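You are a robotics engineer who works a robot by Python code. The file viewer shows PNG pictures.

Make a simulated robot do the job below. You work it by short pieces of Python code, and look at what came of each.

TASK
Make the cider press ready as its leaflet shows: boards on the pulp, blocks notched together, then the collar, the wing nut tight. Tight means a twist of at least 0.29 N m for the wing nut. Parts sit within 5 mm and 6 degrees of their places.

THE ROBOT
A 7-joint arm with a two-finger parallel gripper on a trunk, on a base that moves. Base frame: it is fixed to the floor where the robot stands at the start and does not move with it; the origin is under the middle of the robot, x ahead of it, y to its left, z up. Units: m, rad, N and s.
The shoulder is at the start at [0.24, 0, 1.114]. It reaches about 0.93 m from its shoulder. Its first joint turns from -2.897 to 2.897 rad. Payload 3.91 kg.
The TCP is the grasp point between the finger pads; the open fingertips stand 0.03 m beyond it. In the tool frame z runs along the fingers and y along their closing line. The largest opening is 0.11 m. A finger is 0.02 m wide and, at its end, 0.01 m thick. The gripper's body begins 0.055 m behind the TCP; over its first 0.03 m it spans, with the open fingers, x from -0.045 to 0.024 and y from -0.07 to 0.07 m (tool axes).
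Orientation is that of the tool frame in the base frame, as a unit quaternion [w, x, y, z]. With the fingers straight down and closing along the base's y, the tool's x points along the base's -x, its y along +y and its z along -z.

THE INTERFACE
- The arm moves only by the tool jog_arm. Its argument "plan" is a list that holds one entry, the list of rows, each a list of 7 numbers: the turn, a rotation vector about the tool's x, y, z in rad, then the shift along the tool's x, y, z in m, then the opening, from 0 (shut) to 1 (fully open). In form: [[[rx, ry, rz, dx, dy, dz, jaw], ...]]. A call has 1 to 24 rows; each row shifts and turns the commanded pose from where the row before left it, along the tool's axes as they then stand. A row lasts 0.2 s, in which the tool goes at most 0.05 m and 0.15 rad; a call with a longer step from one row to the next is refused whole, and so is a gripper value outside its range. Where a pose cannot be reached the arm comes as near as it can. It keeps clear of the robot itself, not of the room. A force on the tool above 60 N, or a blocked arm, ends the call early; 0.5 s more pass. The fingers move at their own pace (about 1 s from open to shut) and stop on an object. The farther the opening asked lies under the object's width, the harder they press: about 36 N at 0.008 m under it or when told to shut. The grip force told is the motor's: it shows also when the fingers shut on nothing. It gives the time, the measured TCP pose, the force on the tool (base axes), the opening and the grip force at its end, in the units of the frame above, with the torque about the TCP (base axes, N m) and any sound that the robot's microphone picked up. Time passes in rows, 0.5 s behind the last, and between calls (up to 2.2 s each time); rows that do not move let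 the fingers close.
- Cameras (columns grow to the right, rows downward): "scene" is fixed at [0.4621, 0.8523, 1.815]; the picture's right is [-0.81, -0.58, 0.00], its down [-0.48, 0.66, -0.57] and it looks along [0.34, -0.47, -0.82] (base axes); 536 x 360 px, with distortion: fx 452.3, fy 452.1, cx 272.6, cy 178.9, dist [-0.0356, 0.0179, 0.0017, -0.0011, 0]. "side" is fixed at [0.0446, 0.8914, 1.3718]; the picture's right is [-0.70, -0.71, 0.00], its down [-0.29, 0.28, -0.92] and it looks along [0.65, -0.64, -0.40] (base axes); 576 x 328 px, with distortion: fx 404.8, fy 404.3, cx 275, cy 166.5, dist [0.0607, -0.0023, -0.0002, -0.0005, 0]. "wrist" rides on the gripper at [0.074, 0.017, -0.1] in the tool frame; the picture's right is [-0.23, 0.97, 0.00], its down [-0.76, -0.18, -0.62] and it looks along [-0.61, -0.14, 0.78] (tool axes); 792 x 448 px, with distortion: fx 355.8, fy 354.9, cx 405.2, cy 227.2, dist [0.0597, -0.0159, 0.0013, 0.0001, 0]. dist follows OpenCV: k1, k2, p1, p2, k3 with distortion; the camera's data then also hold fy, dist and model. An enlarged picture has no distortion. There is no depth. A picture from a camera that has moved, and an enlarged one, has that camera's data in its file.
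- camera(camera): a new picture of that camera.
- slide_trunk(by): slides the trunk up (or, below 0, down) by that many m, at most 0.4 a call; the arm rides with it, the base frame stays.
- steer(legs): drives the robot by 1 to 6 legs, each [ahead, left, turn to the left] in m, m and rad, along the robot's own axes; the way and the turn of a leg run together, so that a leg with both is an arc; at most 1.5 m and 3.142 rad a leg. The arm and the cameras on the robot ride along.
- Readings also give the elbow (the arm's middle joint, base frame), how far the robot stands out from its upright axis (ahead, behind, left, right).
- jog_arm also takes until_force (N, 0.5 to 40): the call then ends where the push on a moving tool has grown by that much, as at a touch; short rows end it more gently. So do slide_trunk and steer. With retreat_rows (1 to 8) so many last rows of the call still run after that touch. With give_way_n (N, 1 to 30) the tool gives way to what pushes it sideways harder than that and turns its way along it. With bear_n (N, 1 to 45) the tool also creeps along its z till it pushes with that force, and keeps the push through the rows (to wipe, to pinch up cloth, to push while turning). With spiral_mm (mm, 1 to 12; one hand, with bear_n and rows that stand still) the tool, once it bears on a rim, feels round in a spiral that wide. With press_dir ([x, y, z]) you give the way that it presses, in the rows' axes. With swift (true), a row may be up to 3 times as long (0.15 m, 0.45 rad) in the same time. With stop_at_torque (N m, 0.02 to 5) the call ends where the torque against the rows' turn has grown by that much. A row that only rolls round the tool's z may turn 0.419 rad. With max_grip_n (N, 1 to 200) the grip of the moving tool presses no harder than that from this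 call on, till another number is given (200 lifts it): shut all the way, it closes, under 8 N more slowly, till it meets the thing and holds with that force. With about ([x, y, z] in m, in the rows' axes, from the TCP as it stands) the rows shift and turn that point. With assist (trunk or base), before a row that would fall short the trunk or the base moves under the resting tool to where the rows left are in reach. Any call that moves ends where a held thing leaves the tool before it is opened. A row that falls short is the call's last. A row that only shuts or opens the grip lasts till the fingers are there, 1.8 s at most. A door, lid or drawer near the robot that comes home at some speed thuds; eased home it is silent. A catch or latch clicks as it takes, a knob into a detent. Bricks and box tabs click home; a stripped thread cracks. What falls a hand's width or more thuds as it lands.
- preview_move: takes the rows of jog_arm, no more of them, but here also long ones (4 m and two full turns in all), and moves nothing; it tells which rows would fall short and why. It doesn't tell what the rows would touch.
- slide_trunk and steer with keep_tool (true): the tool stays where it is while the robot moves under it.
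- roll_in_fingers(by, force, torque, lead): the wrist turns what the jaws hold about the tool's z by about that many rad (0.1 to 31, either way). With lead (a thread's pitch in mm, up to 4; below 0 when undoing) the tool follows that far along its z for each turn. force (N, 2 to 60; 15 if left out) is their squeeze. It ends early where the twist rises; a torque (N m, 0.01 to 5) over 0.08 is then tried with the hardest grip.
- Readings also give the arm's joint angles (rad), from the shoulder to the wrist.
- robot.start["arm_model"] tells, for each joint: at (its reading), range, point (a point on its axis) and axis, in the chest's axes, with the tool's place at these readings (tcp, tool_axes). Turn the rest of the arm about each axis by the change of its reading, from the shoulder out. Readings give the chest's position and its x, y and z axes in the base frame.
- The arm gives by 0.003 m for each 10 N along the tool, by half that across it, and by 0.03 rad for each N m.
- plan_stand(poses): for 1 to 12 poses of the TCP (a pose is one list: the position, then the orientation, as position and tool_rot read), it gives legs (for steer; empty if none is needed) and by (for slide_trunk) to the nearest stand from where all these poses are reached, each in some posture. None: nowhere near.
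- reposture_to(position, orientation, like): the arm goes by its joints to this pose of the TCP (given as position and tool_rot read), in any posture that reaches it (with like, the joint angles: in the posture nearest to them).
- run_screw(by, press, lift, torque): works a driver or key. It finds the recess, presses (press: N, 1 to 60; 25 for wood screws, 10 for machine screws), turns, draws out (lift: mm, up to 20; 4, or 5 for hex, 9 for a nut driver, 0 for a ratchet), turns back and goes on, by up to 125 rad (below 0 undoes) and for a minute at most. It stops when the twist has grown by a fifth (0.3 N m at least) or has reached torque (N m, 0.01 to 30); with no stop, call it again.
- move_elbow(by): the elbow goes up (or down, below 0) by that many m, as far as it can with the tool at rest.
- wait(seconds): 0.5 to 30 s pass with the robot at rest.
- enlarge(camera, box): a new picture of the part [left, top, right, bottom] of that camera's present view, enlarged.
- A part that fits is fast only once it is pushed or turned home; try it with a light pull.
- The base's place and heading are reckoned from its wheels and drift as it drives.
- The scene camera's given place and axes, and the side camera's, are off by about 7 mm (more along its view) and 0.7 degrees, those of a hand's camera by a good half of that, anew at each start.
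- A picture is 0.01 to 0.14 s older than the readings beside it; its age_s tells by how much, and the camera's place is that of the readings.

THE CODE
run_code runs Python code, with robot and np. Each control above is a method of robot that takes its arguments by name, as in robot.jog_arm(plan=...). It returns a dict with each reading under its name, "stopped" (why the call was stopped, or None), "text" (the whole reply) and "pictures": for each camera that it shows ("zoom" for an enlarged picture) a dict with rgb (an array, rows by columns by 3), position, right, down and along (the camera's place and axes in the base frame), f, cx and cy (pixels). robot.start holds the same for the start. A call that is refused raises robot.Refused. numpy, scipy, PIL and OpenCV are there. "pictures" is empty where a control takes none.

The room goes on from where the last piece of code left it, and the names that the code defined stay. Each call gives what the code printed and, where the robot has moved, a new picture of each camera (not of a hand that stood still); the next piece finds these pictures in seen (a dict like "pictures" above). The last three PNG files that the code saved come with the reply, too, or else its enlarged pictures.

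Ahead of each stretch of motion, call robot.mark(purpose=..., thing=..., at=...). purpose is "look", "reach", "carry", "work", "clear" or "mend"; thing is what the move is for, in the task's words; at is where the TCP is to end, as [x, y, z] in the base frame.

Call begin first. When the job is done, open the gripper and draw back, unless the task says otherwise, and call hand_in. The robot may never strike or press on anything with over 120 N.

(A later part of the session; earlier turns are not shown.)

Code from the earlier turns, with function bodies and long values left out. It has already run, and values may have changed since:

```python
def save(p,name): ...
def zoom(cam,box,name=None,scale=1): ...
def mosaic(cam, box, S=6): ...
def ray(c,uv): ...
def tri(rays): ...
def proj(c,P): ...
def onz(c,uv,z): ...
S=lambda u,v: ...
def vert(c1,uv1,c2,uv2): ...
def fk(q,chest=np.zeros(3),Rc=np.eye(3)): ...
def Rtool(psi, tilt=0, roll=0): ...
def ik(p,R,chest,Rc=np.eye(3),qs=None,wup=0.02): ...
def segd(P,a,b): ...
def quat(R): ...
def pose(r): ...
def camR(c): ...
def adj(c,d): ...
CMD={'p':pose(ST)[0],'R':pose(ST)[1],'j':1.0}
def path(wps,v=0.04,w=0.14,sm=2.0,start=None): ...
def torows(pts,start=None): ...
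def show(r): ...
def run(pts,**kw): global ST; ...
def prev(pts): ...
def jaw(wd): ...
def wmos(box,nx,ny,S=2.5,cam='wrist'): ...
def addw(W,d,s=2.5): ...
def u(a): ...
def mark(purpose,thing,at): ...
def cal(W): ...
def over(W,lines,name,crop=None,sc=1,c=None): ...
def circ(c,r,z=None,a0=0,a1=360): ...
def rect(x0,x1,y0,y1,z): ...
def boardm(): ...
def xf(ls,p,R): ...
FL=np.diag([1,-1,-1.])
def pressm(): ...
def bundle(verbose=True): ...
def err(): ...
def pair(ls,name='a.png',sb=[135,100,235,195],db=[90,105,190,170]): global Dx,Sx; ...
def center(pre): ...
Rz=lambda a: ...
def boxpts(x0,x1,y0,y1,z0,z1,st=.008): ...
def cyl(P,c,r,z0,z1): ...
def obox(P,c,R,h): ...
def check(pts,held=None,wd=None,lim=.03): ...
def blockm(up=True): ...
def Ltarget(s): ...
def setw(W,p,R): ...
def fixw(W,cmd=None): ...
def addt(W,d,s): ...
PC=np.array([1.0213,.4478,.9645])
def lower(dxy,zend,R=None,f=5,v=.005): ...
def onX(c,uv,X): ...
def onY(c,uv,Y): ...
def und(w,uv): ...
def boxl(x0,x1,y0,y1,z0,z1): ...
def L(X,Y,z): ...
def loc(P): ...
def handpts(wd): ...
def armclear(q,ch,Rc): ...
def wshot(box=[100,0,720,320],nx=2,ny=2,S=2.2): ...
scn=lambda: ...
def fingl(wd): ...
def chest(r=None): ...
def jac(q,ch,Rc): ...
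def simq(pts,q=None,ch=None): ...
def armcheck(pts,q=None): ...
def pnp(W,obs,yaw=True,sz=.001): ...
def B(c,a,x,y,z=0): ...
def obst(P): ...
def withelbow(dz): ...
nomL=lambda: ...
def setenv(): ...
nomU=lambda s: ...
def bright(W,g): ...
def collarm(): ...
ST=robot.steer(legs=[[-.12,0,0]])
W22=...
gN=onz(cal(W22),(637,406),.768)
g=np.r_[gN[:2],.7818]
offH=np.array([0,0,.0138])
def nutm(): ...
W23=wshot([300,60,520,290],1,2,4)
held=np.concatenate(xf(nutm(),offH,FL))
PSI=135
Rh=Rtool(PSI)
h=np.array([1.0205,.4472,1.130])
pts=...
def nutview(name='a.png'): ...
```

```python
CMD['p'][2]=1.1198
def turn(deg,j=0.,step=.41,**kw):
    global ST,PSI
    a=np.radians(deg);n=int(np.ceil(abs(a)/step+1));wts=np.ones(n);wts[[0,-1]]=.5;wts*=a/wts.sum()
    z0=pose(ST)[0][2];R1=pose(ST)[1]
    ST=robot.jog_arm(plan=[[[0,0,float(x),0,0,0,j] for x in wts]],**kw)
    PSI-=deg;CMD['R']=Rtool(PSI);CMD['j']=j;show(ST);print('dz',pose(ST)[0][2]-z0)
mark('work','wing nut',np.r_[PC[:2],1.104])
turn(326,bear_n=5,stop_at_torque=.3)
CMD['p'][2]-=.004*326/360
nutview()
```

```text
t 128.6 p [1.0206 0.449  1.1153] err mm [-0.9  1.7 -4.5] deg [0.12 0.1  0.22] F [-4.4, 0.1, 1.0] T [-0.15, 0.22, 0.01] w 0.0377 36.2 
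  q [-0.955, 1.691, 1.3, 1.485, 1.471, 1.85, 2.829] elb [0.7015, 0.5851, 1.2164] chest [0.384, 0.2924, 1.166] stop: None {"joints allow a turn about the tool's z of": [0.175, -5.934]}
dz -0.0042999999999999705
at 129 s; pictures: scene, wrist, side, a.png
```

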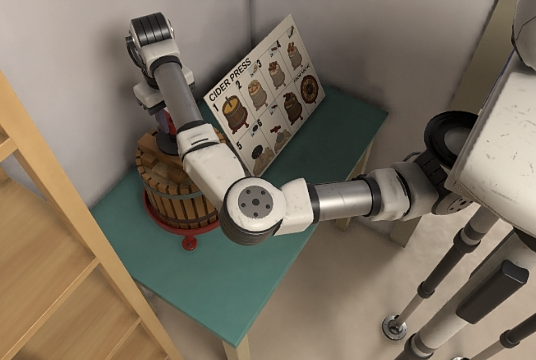

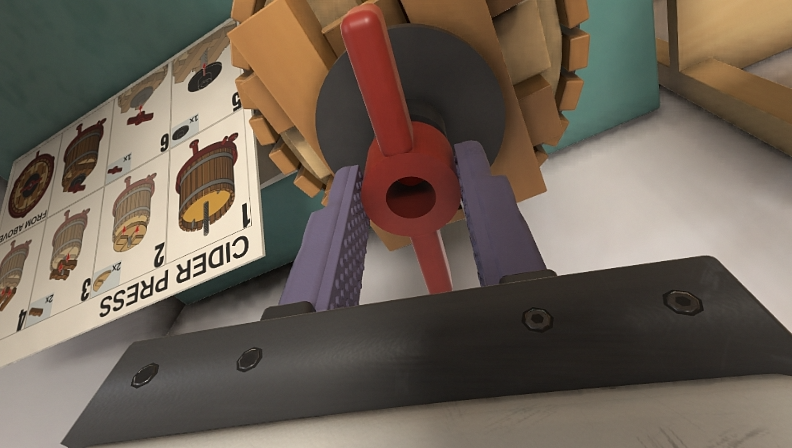

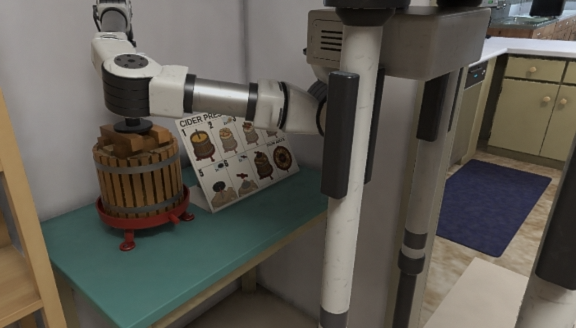

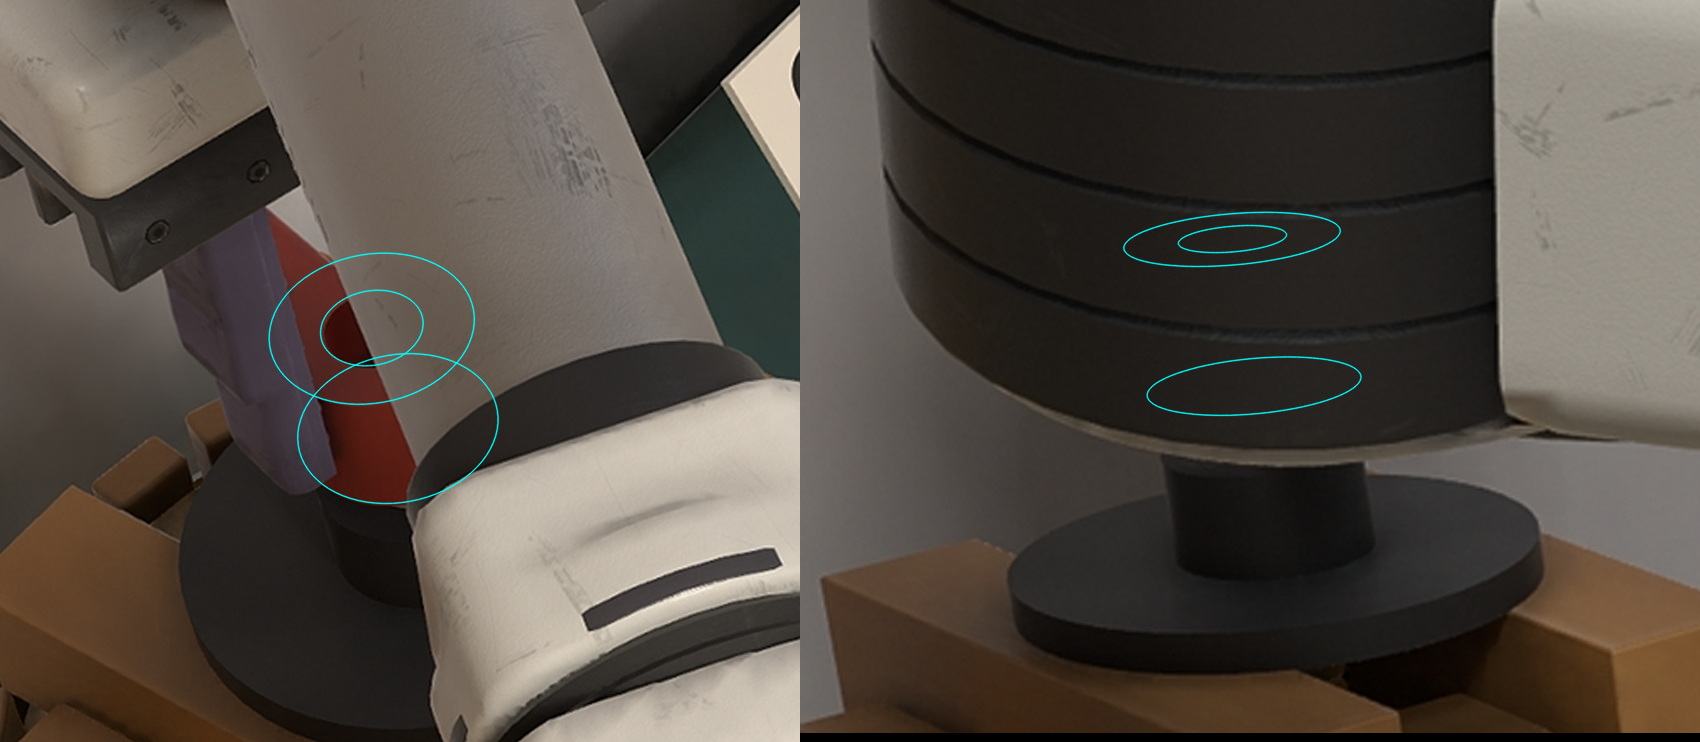

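```python
def regrip(deg,dxy=(0,0),dz=.0015):
    global PSI
    J=jaw(.053);c=CMD['p'].copy();a=np.radians(deg);c2=c+np.r_[dxy,dz];up=np.array([0,0,.025])
    Rr_=lambda x:Rtool(PSI+np.degrees(x))
    pts=[(c,Rr_(0),J),(c+up/2,Rr_(.06),J),(np.r_[c2[:2],c[2]]+up,Rr_(.205),J)]
    n=int(np.ceil((a-.41)/.415));top_=pts[-1][0]
    pts+=[(top_,Rr_(x),J) for x in np.linspace(.205,a-.205,n+1)[1:]]
    pts+=[((top_+c2)/2,Rr_(a-.06),J),(c2,Rr_(a),J),(c2,Rr_(a),J),(c2,Rr_(a),0.)]
    rows=np.array(torows(pts));rows[np.abs(rows)<1e-9]=0
    global ST
    ST=robot.jog_arm(plan=[rows.tolist()]);PSI+=deg;CMD.update(p=np.r_[c2[:2],c[2]],R=Rtool(PSI),j=0.);show(ST)
    return not ST['stopped'] and abs(ST['grip_width']-.0377)<.0015
if regrip(336,(-.0006,0)):
    turn(336,bear_n=4,stop_at_torque=.3);CMD['p'][2]-=.004*336/360
    nutview()
```

```text
t 134.8 p [1.021  0.4486 1.1153] err mm [ 0.1  1.3 -0.9] deg [-0.14 -0.44  0.31] F [-3.1, -2.0, -0.2] T [0.16, -0.01, 0.02] w 0.0349 36.0 
  q [-0.993, 1.998, 1.632, 1.491, 1.14, 1.543, -2.953] elb [0.6739, 0.5665, 1.3141] chest [0.3841, 0.2922, 1.1662] stop: None {'mean force': [-0.8, -0.22, 0.02], "joints allow a turn about the tool's z of": [5.934, 0.0]}
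at 135 s; pictures: scene, wrist, side
```

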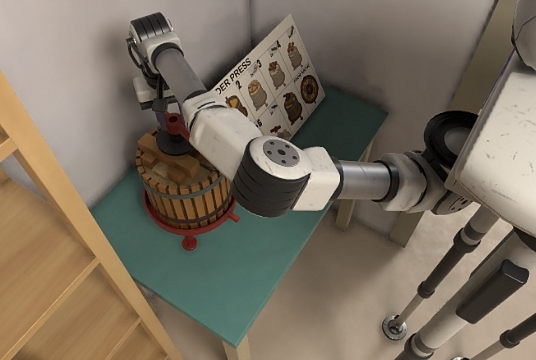

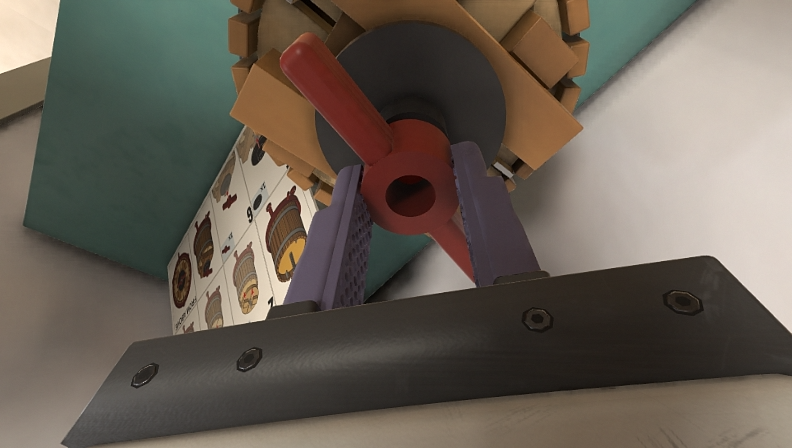

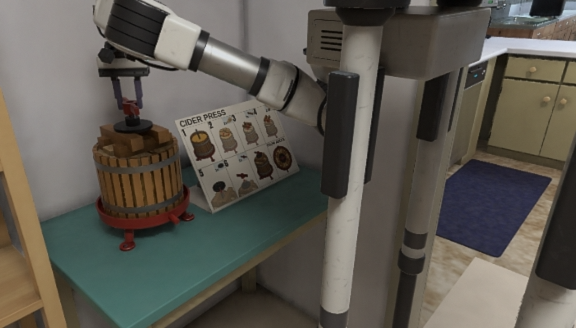

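```python
nutview('b.png')
turn(336,bear_n=4,stop_at_torque=.3);CMD['p'][2]-=.004*336/360
nutview()
```

```text
t 138.8 p [1.0218 0.4484 1.1127] err mm [ 0.9  1.1 -3.5] deg [-0.02 -0.23  0.09] F [-2.1, 1.7, 1.8] T [0.02, 0.03, 0.05] w 0.0349 35.9 
  q [-0.962, 1.702, 1.323, 1.491, 1.459, 1.826, 2.831] elb [0.6968, 0.5855, 1.2221] chest [0.384, 0.2924, 1.1662] stop: None {"joints allow a turn about the tool's z of": [0.175, -5.934]}
dz -0.0025999999999999357
at 139 s; pictures: scene, wrist, side, b.png, a.png
```

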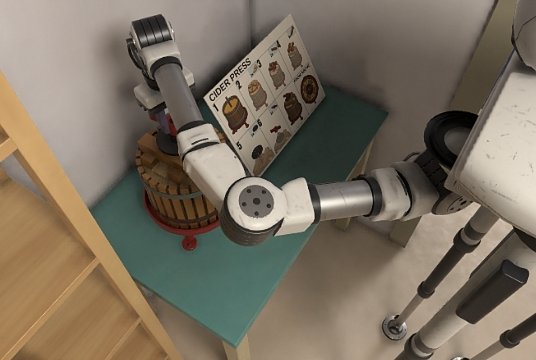

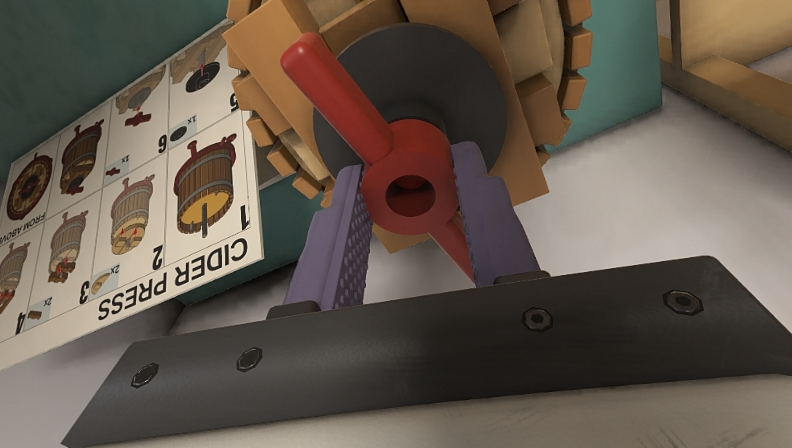

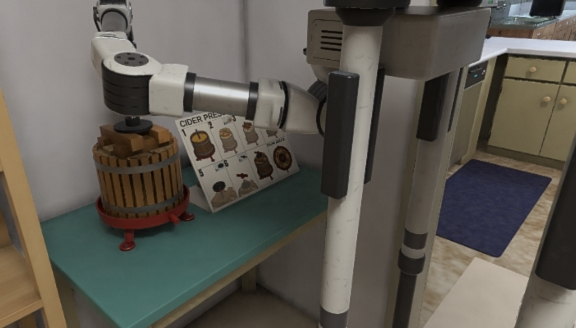

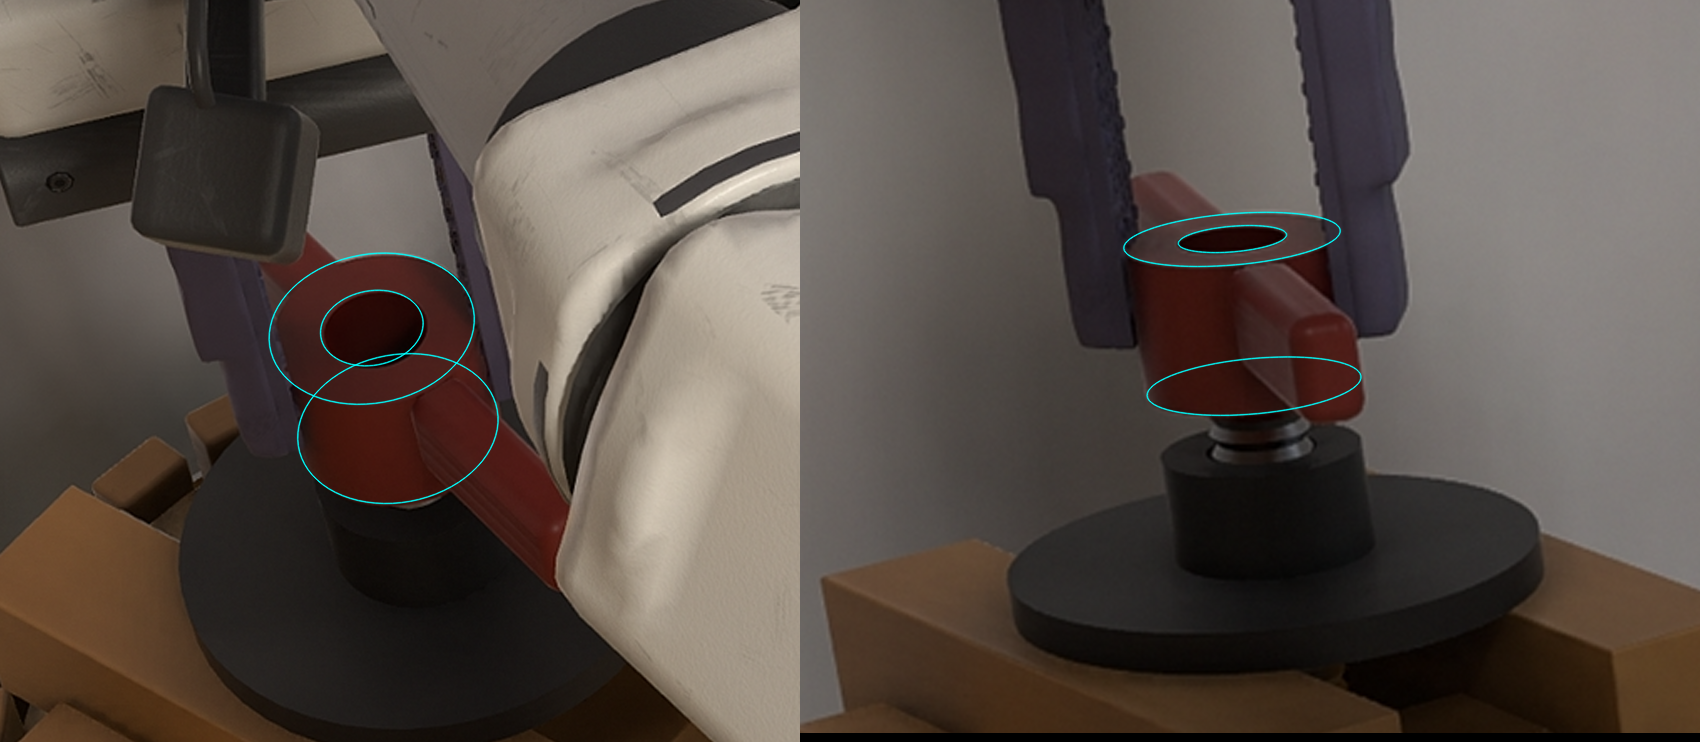

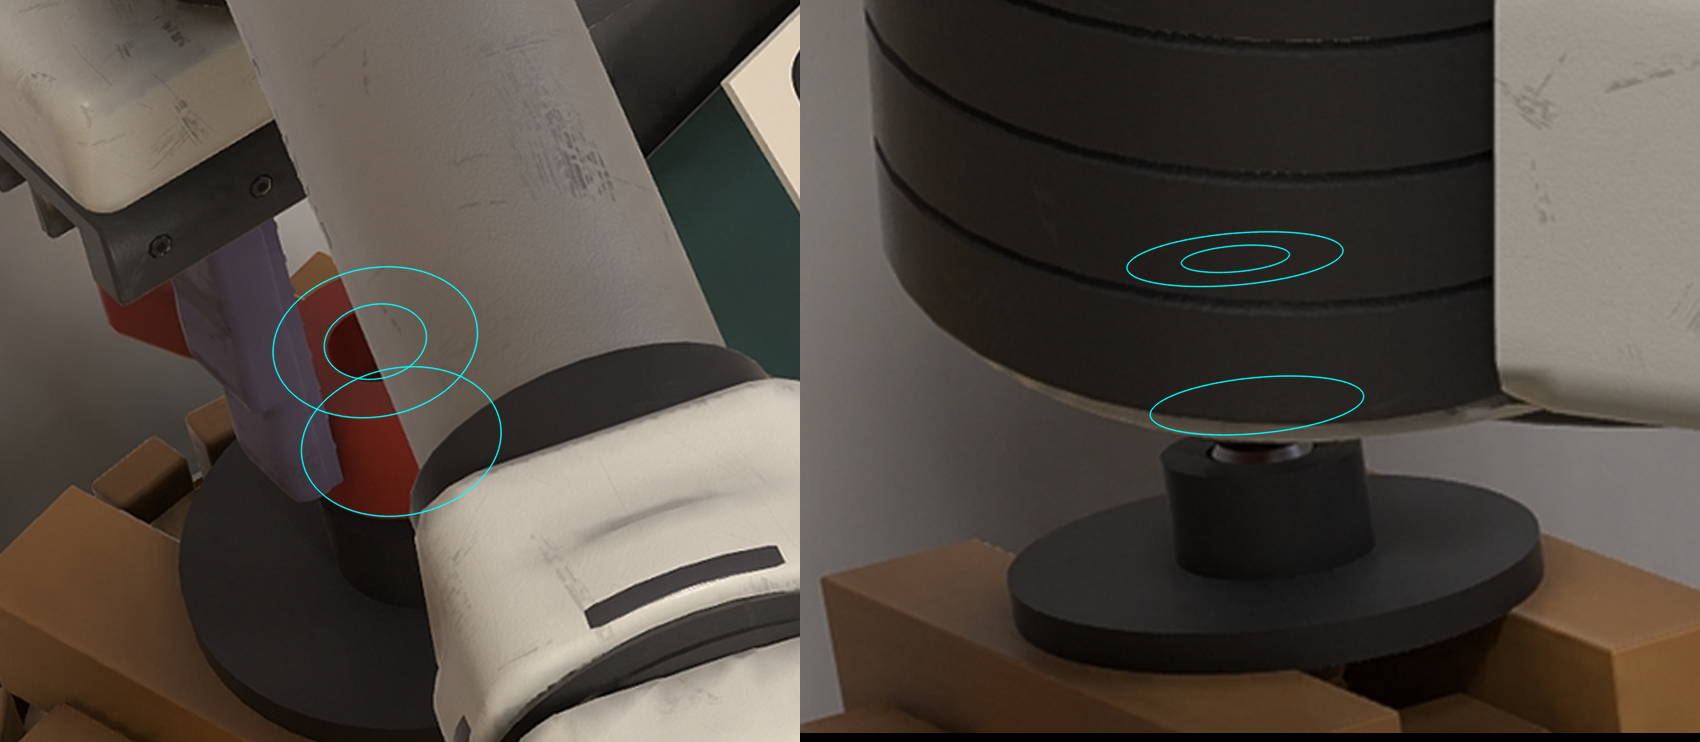

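```python
ok=lambda:not ST['stopped'] and .0338<ST['grip_width']<.039
regrip(236,(-.0002,0),.0007)
if ok():
    turn(236,bear_n=4,stop_at_torque=.3);CMD['p'][2]-=.004*236/360
    if ok():
        regrip(334,(0,0),.0007);nutview('b.png')
        if ok():
            turn(334,bear_n=4,stop_at_torque=.25);CMD['p'][2]-=.004*334/360
nutview();print(CMD['p'][2]-offH[2]-.028)
```

```text
t 143.7 p [1.0208 0.4493 1.1098] err mm [ 0.1  2.  -2.6] deg [ 0.26 -0.02  0.28] F [-0.9, 2.4, 0.0] T [-0.07, 0.01, 0.01] w 0.0368 35.8 
  q [-0.993, 1.937, 1.574, 1.492, 1.208, 1.595, -1.234] elb [0.6796, 0.5763, 1.293] chest [0.3837, 0.2929, 1.1648] stop: None {'mean force': [-1.18, 1.05, -0.14], "joints allow a turn about the tool's z of": [4.189, -1.745]}
t 146.7 p [1.0187 0.4486 1.1094] err mm [-2.   1.3 -3. ] deg [ 0.02  0.23 -0.14] F [-7.3, 1.9, 3.8] T [-0.04, 0.3, 0.08] w 0.0349 28.8 
  q [-0.969, 1.721, 1.351, 1.496, 1.433, 1.805, 2.836] elb [0.6963, 0.5823, 1.2243] chest [0.3832, 0.2928, 1.165] stop: None {"joints allow a turn about the tool's z of": [0.175, -5.934]}
dz -0.00039999999999995595
t 152.6 p [1.0196 0.4483 1.1061] err mm [-1.1  1.  -3.7] deg [ 0.11 -0.04  0.28] F [0.6, -0.3, -0.2] T [0.03, 0.07, -0.01] w 0.0374 35.2 
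  q [-0.991, 1.974, 1.621, 1.497, 1.168, 1.552, -2.934] elb [0.6781, 0.5699, 1.304] chest [0.3839, 0.2927, 1.1645] stop: None {'mean force': [0.09, 0.0, 0.13], "joints allow a turn about the tool's z of": [5.934, -0.175]}
t 156.6 p [1.0202 0.4501 1.1027] err mm [-0.5  2.8 -7.1] deg [-0.01 -0.11 -0.02] F [0.3, 0.3, 2.2] T [0.01, 0.19, 0.07] w 0.0374 35.5 
  q [-0.967, 1.693, 1.333, 1.501, 1.463, 1.812, 2.831] elb [0.6963, 0.5873, 1.2174] chest [0.3838, 0.2926, 1.1646] stop: None {"joints allow a turn about the tool's z of": [0.175, -5.934]}
dz -0.0034000000000000696
1.0643111111111108
at 157 s; pictures: scene, wrist, side, b.png, a.png
```

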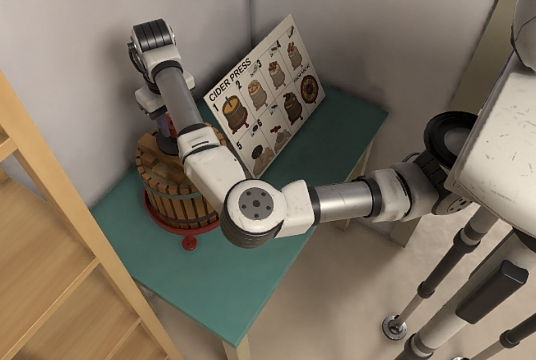

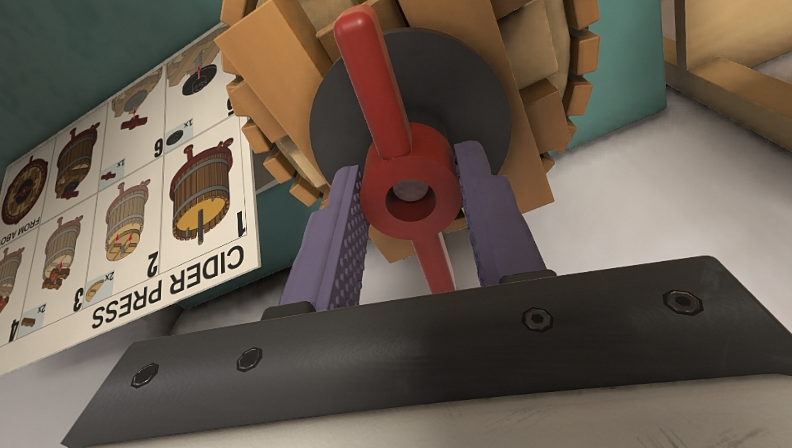

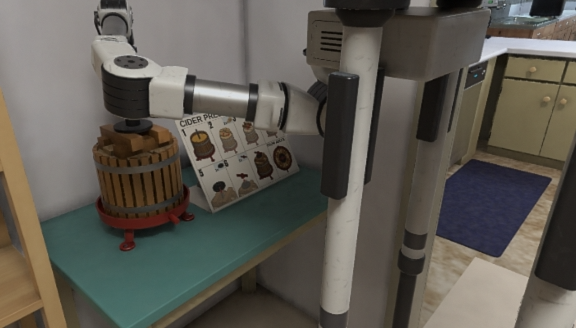

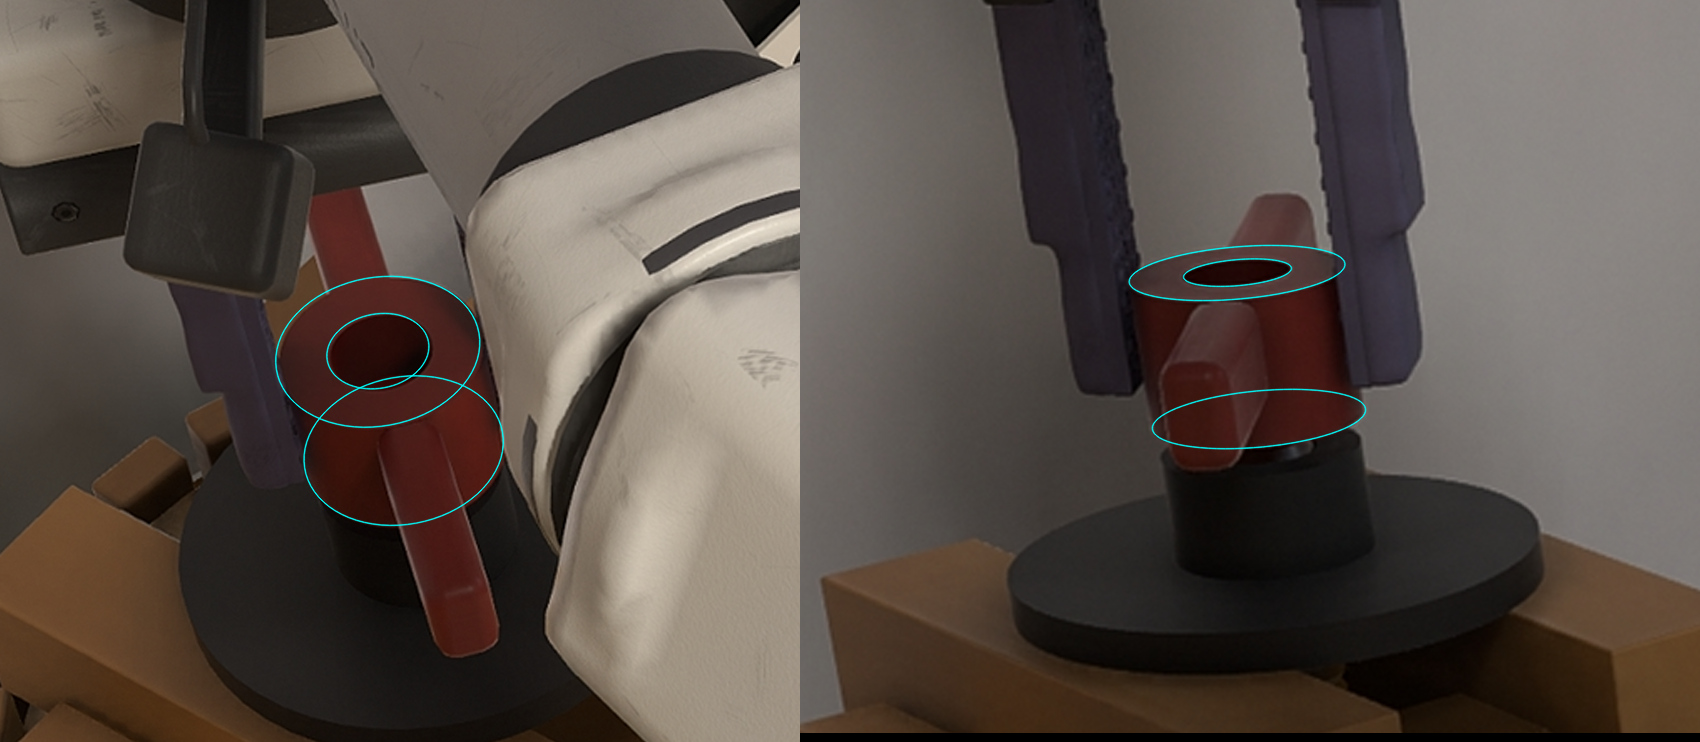

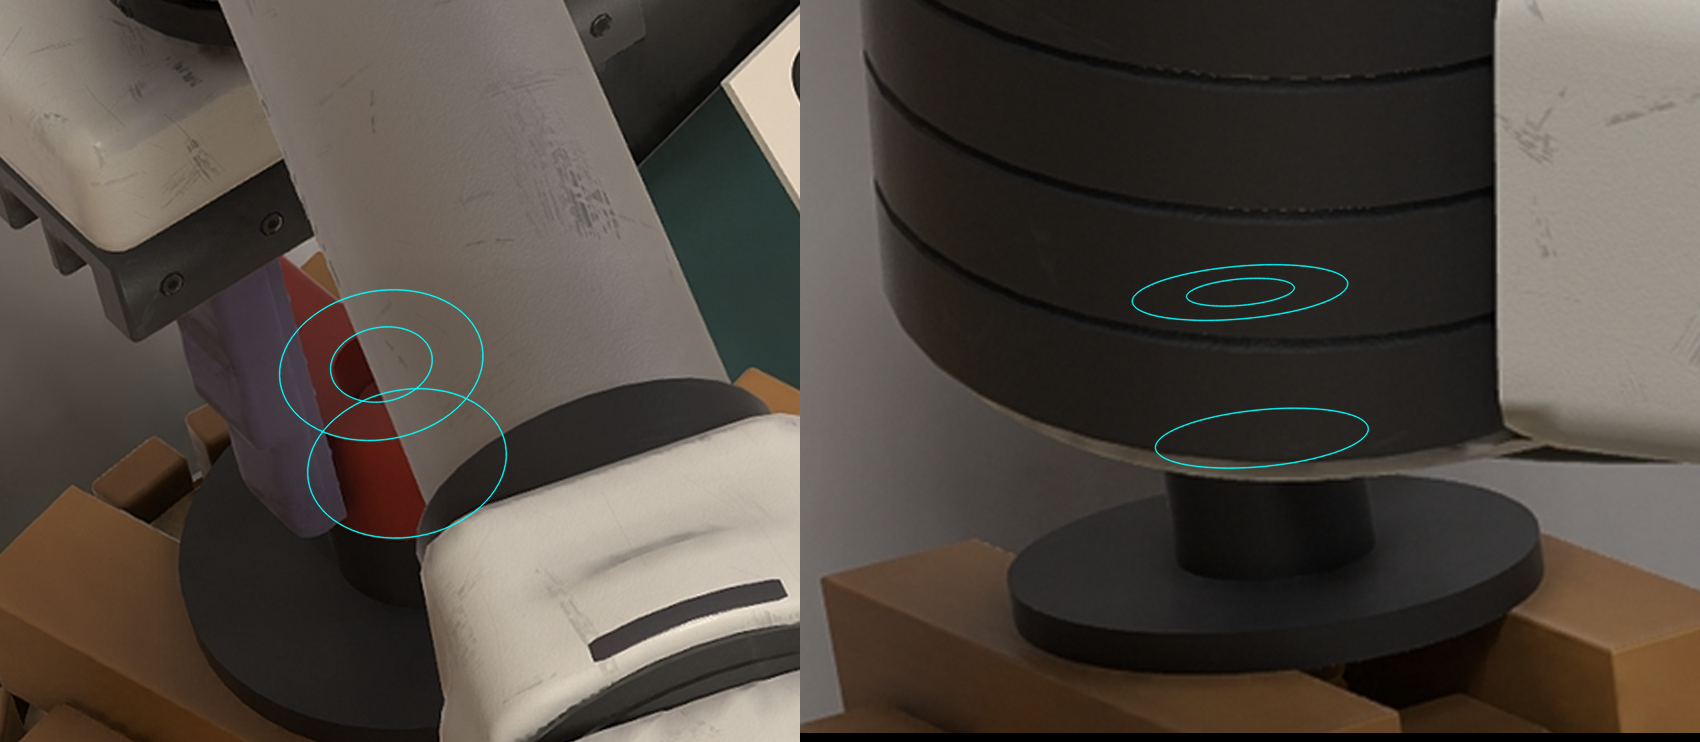

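```python
regrip(336,(0,0),.0012);nutview('b.png')
if ok():
    R1=pose(ST)[1]
    rows=[[0,0,a,0,0,0,0.] for a in [.2,.41,.41,.41,.41,.3,.2]+[.1]*17]
    ST=robot.jog_arm(plan=[rows],bear_n=4,stop_at_torque=.38);print(ST['text'])
    R2=pose(ST)[1];psi2=np.degrees(np.arctan2(R2[1,0],R2[0,0]));dd=(PSI-psi2)%360;print('turned',dd);PSI-=dd;CMD['R']=Rtool(PSI);CMD['p'][2]-=.004*dd/360
    nutview()
```

```text
t 162.2 p [1.0196 0.4493 1.1029] err mm [-1.1  2.  -3.2] deg [ 0.07 -0.14  0.09] F [-0.2, -0.5, 0.1] T [-0.04, 0.13, 0.04] w 0.0348 36.0 
  q [-0.995, 1.984, 1.641, 1.504, 1.155, 1.532, -2.96] elb [0.6779, 0.5677, 1.3087] chest [0.3839, 0.2927, 1.1644] stop: None {'mean force': [-0.13, -0.31, -0.08], "joints allow a turn about the tool's z of": [5.934, 0.0]}
time_s: 167.8
position: [1.0196, 0.449, 1.1018]
tool_rot: [0.002, 0.74, -0.672, 0.002]
contact_force: [-0.1, -1.2, -0.2]
ft_torque: [-0.01, -0.05, -0.36]
grip_width: 0.0348
finger_force: 35.3
joint angles: [-0.981, 1.747, 1.395, 1.503, 1.4, 1.752, 0.979]
elbow: [0.6929, 0.5869, 1.2342]
joints allow a turn about the tool's z of: [1.92, -4.014]
trunk travel left (down, up): [-0.68, 0.003]
robot x, y, heading: [0.2465, 0.2818, 0.056]
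stands out: [0.841, 0.34, 0.341, 0.34]
chest position: [0.3839, 0.2927, 1.1644]
chest axes: [[0.9982, 0.0594, 0.0], [-0.0594, 0.9982, 0.0001], [0.0, -0.0001, 1.0]]
stopped in row 24: the torque grew by the amount asked; the commanded pose is now the measured one
turned 229.4856426519309
at 168 s; pictures: scene, wrist, side, b.png, a.png
```

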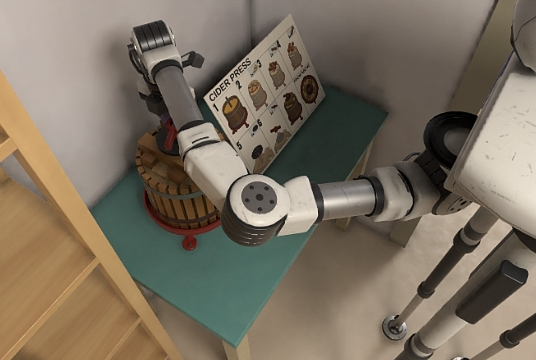

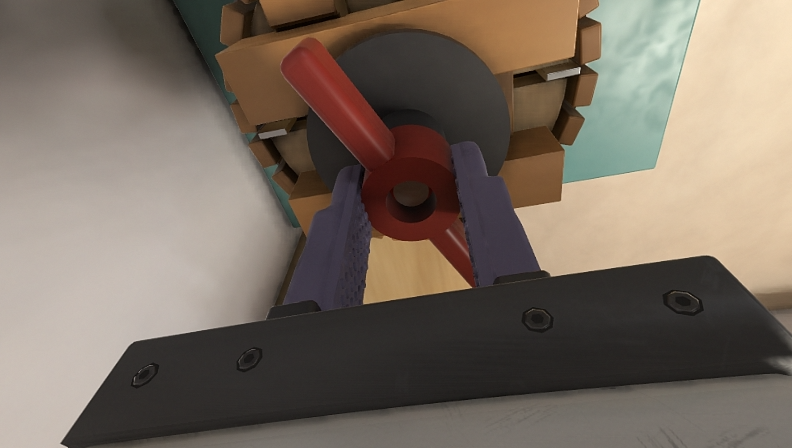

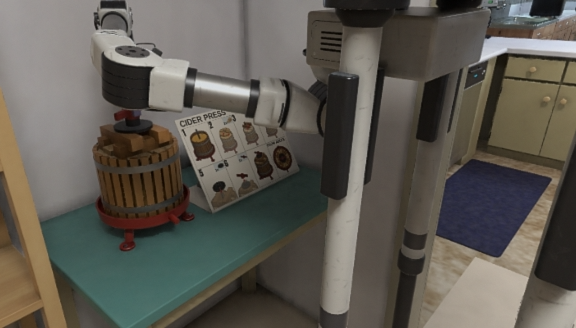

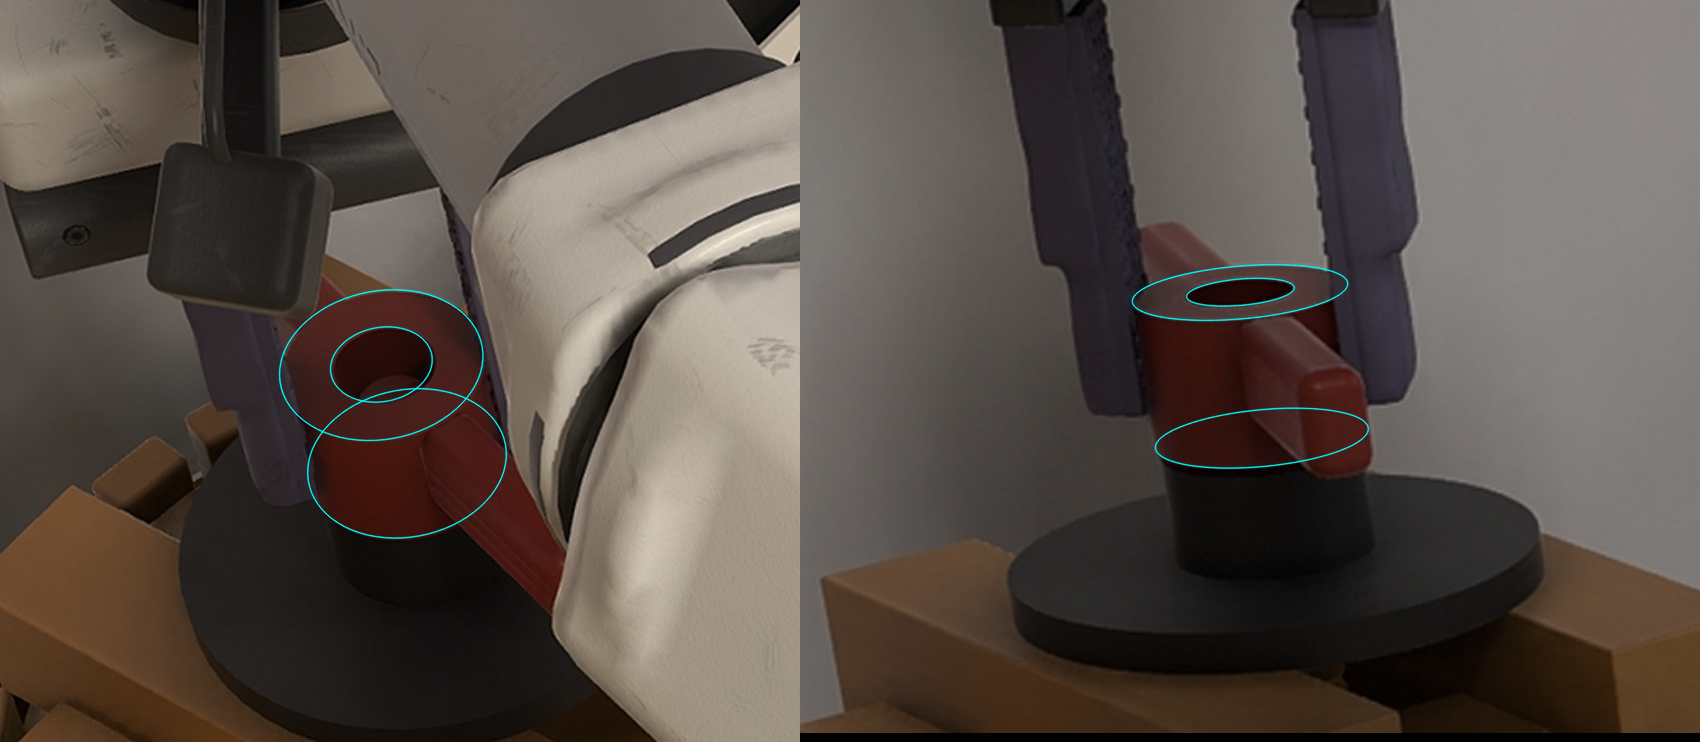

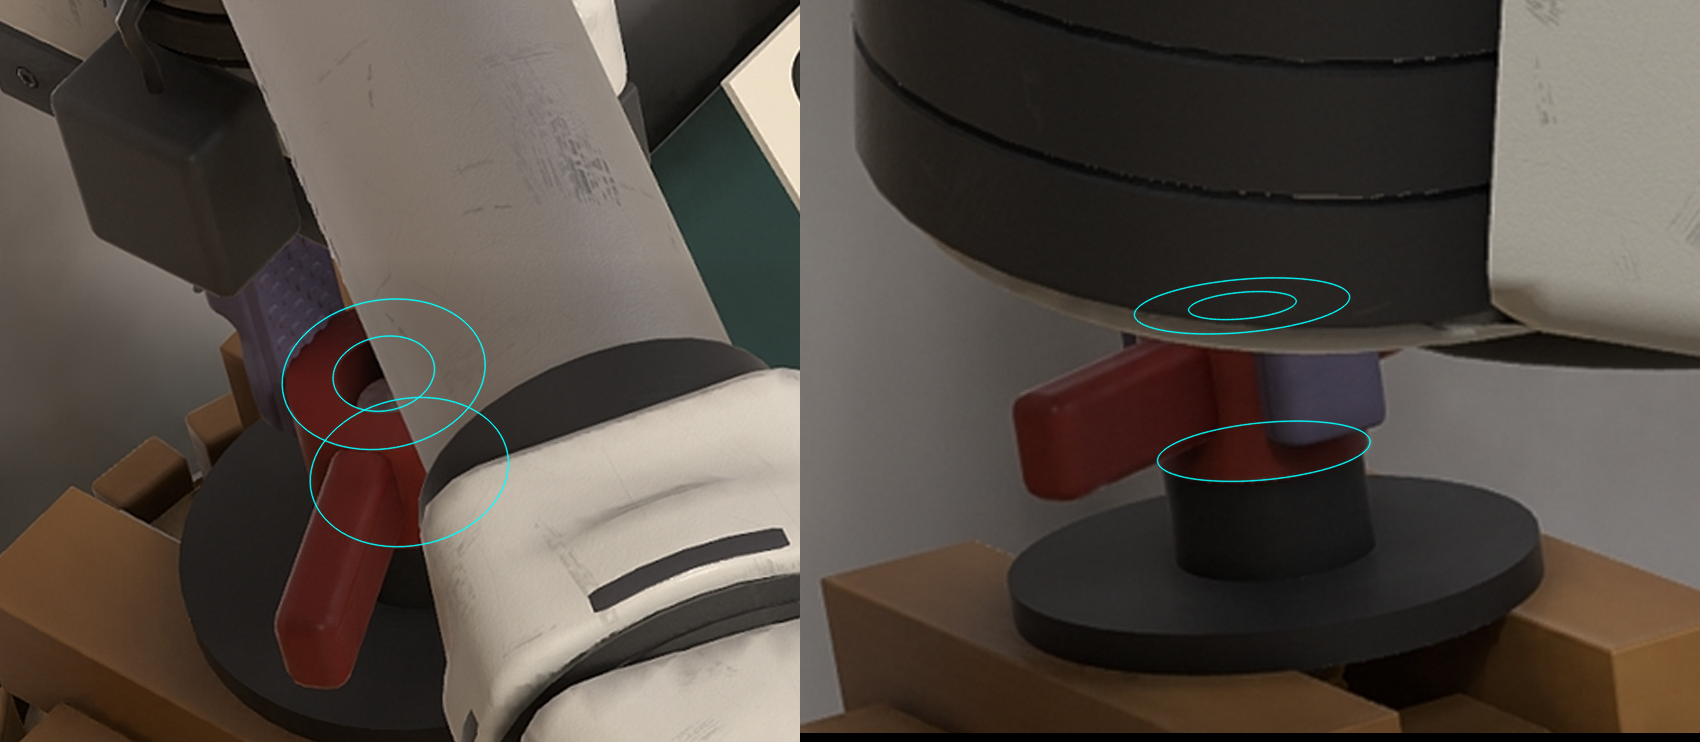

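```python
rows=[[0,0,a,0,0,0,0.] for a in [.015,.015,.015]]
ST=robot.jog_arm(plan=[rows],stop_at_torque=1.0);print(ST['text']);PSI-=np.degrees(.045);CMD['R']=Rtool(PSI)
```

```text
time_s: 168.6
position: [1.0196, 0.449, 1.1018]
tool_rot: [0.002, 0.738, -0.675, 0.002]
contact_force: [0.2, -1.3, -0.1]
ft_torque: [0.01, 0.03, 0.65]
grip_width: 0.0348
finger_force: 36.3
joint angles: [-0.981, 1.747, 1.395, 1.503, 1.4, 1.752, 0.988]
elbow: [0.6929, 0.5869, 1.2342]
joints allow a turn about the tool's z of: [1.92, -4.189]
trunk travel left (down, up): [-0.68, 0.003]
robot x, y, heading: [0.2465, 0.2817, 0.056]
stands out: [0.841, 0.34, 0.341, 0.34]
chest position: [0.3839, 0.2927, 1.1644]
chest axes: [[0.9982, 0.0592, 0.0], [-0.0592, 0.9982, 0.0001], [0.0, -0.0001, 1.0]]
at 169 s; pictures: scene, wrist, side
```

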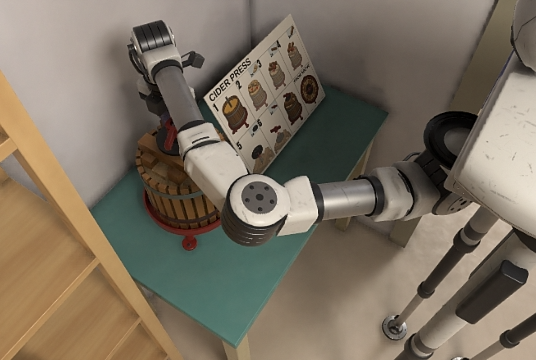

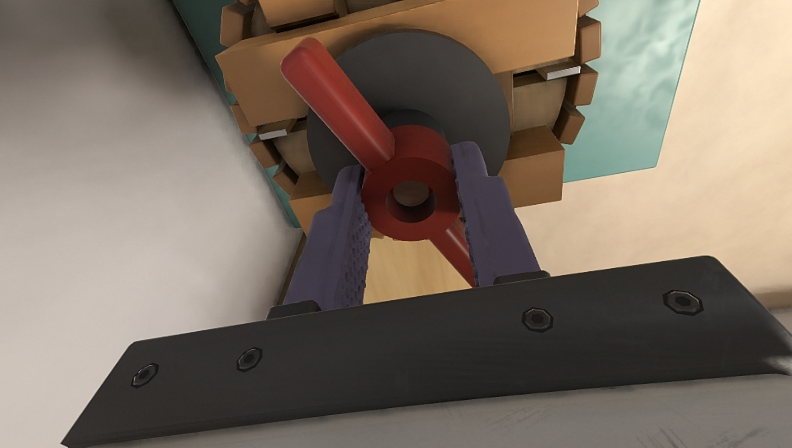

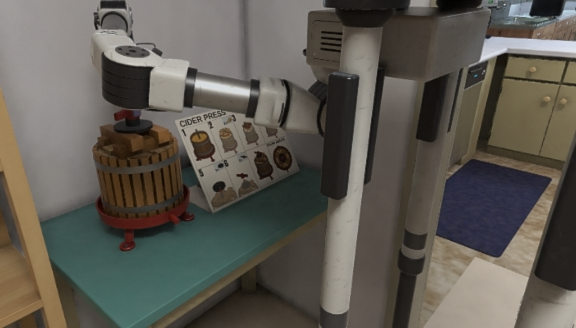

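```python
CMD['p'][2]=1.103;c=CMD['p'].copy();J=jaw(.056);e=L(-.21,-.17,1.15)
mark('clear','wing nut',e)
run([(c,CMD['R'],J)])
pts=path([(c+[0,0,.055],None,J,.025),(e,None,1.0)],sm=2)
if armcheck(pts)>.02 and prev(pts):run(pts)
pair([],'b.png',sb=[115,85,245,215],db=[80,90,200,180])
pair(nomU(1)[:2]+nomU(-1)[:2]+[l for i,l in enumerate(nomL()) if i%14<2]+xf(collarm()[3:],np.r_[PC[:2],1.0625],np.eye(3)),'a.png',sb=[125,95,230,195],db=[90,95,190,170])
```

```text
t 169.6 p [1.0197 0.449  1.1018] err mm [-1.   1.7 -1.2] deg [-0.32 -0.17  0.79] F [0.6, -0.7, 0.8] T [-0.03, 0.0, 0.03] w 0.0558 0.2 
  q [-0.981, 1.745, 1.395, 1.503, 1.401, 1.754, 1.012] elb [0.6934, 0.5868, 1.2329] chest [0.3839, 0.2927, 1.1644] stop: None {'mean force': [-0.13, -0.19, -0.31], "joints allow a turn about the tool's z of": [1.92, -4.189]}
arm {} q end [-1.04  1.89  1.15  2.2   1.06  1.71  0.32] elbow [-0.35  0.16  1.29]
11 rows: every row is in reach
t 172.2 p [0.8242 0.2657 1.1493] err mm [ 2.3  0.2 -0.7] deg [-0.17  0.16  0.79] F [-0.2, 0.8, -0.4] T [0.01, 0.01, 0.01] w 0.1082 0.0 
  q [-1.065, 1.948, 1.178, 2.196, 1.035, 1.644, 0.339] elb [0.6576, 0.5835, 1.3087] chest [0.3839, 0.2927, 1.1644] stop: None {"joints allow a turn about the tool's z of": [2.793, -3.316]}
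at 172 s; pictures: scene, wrist, side, b.png, a.png
```

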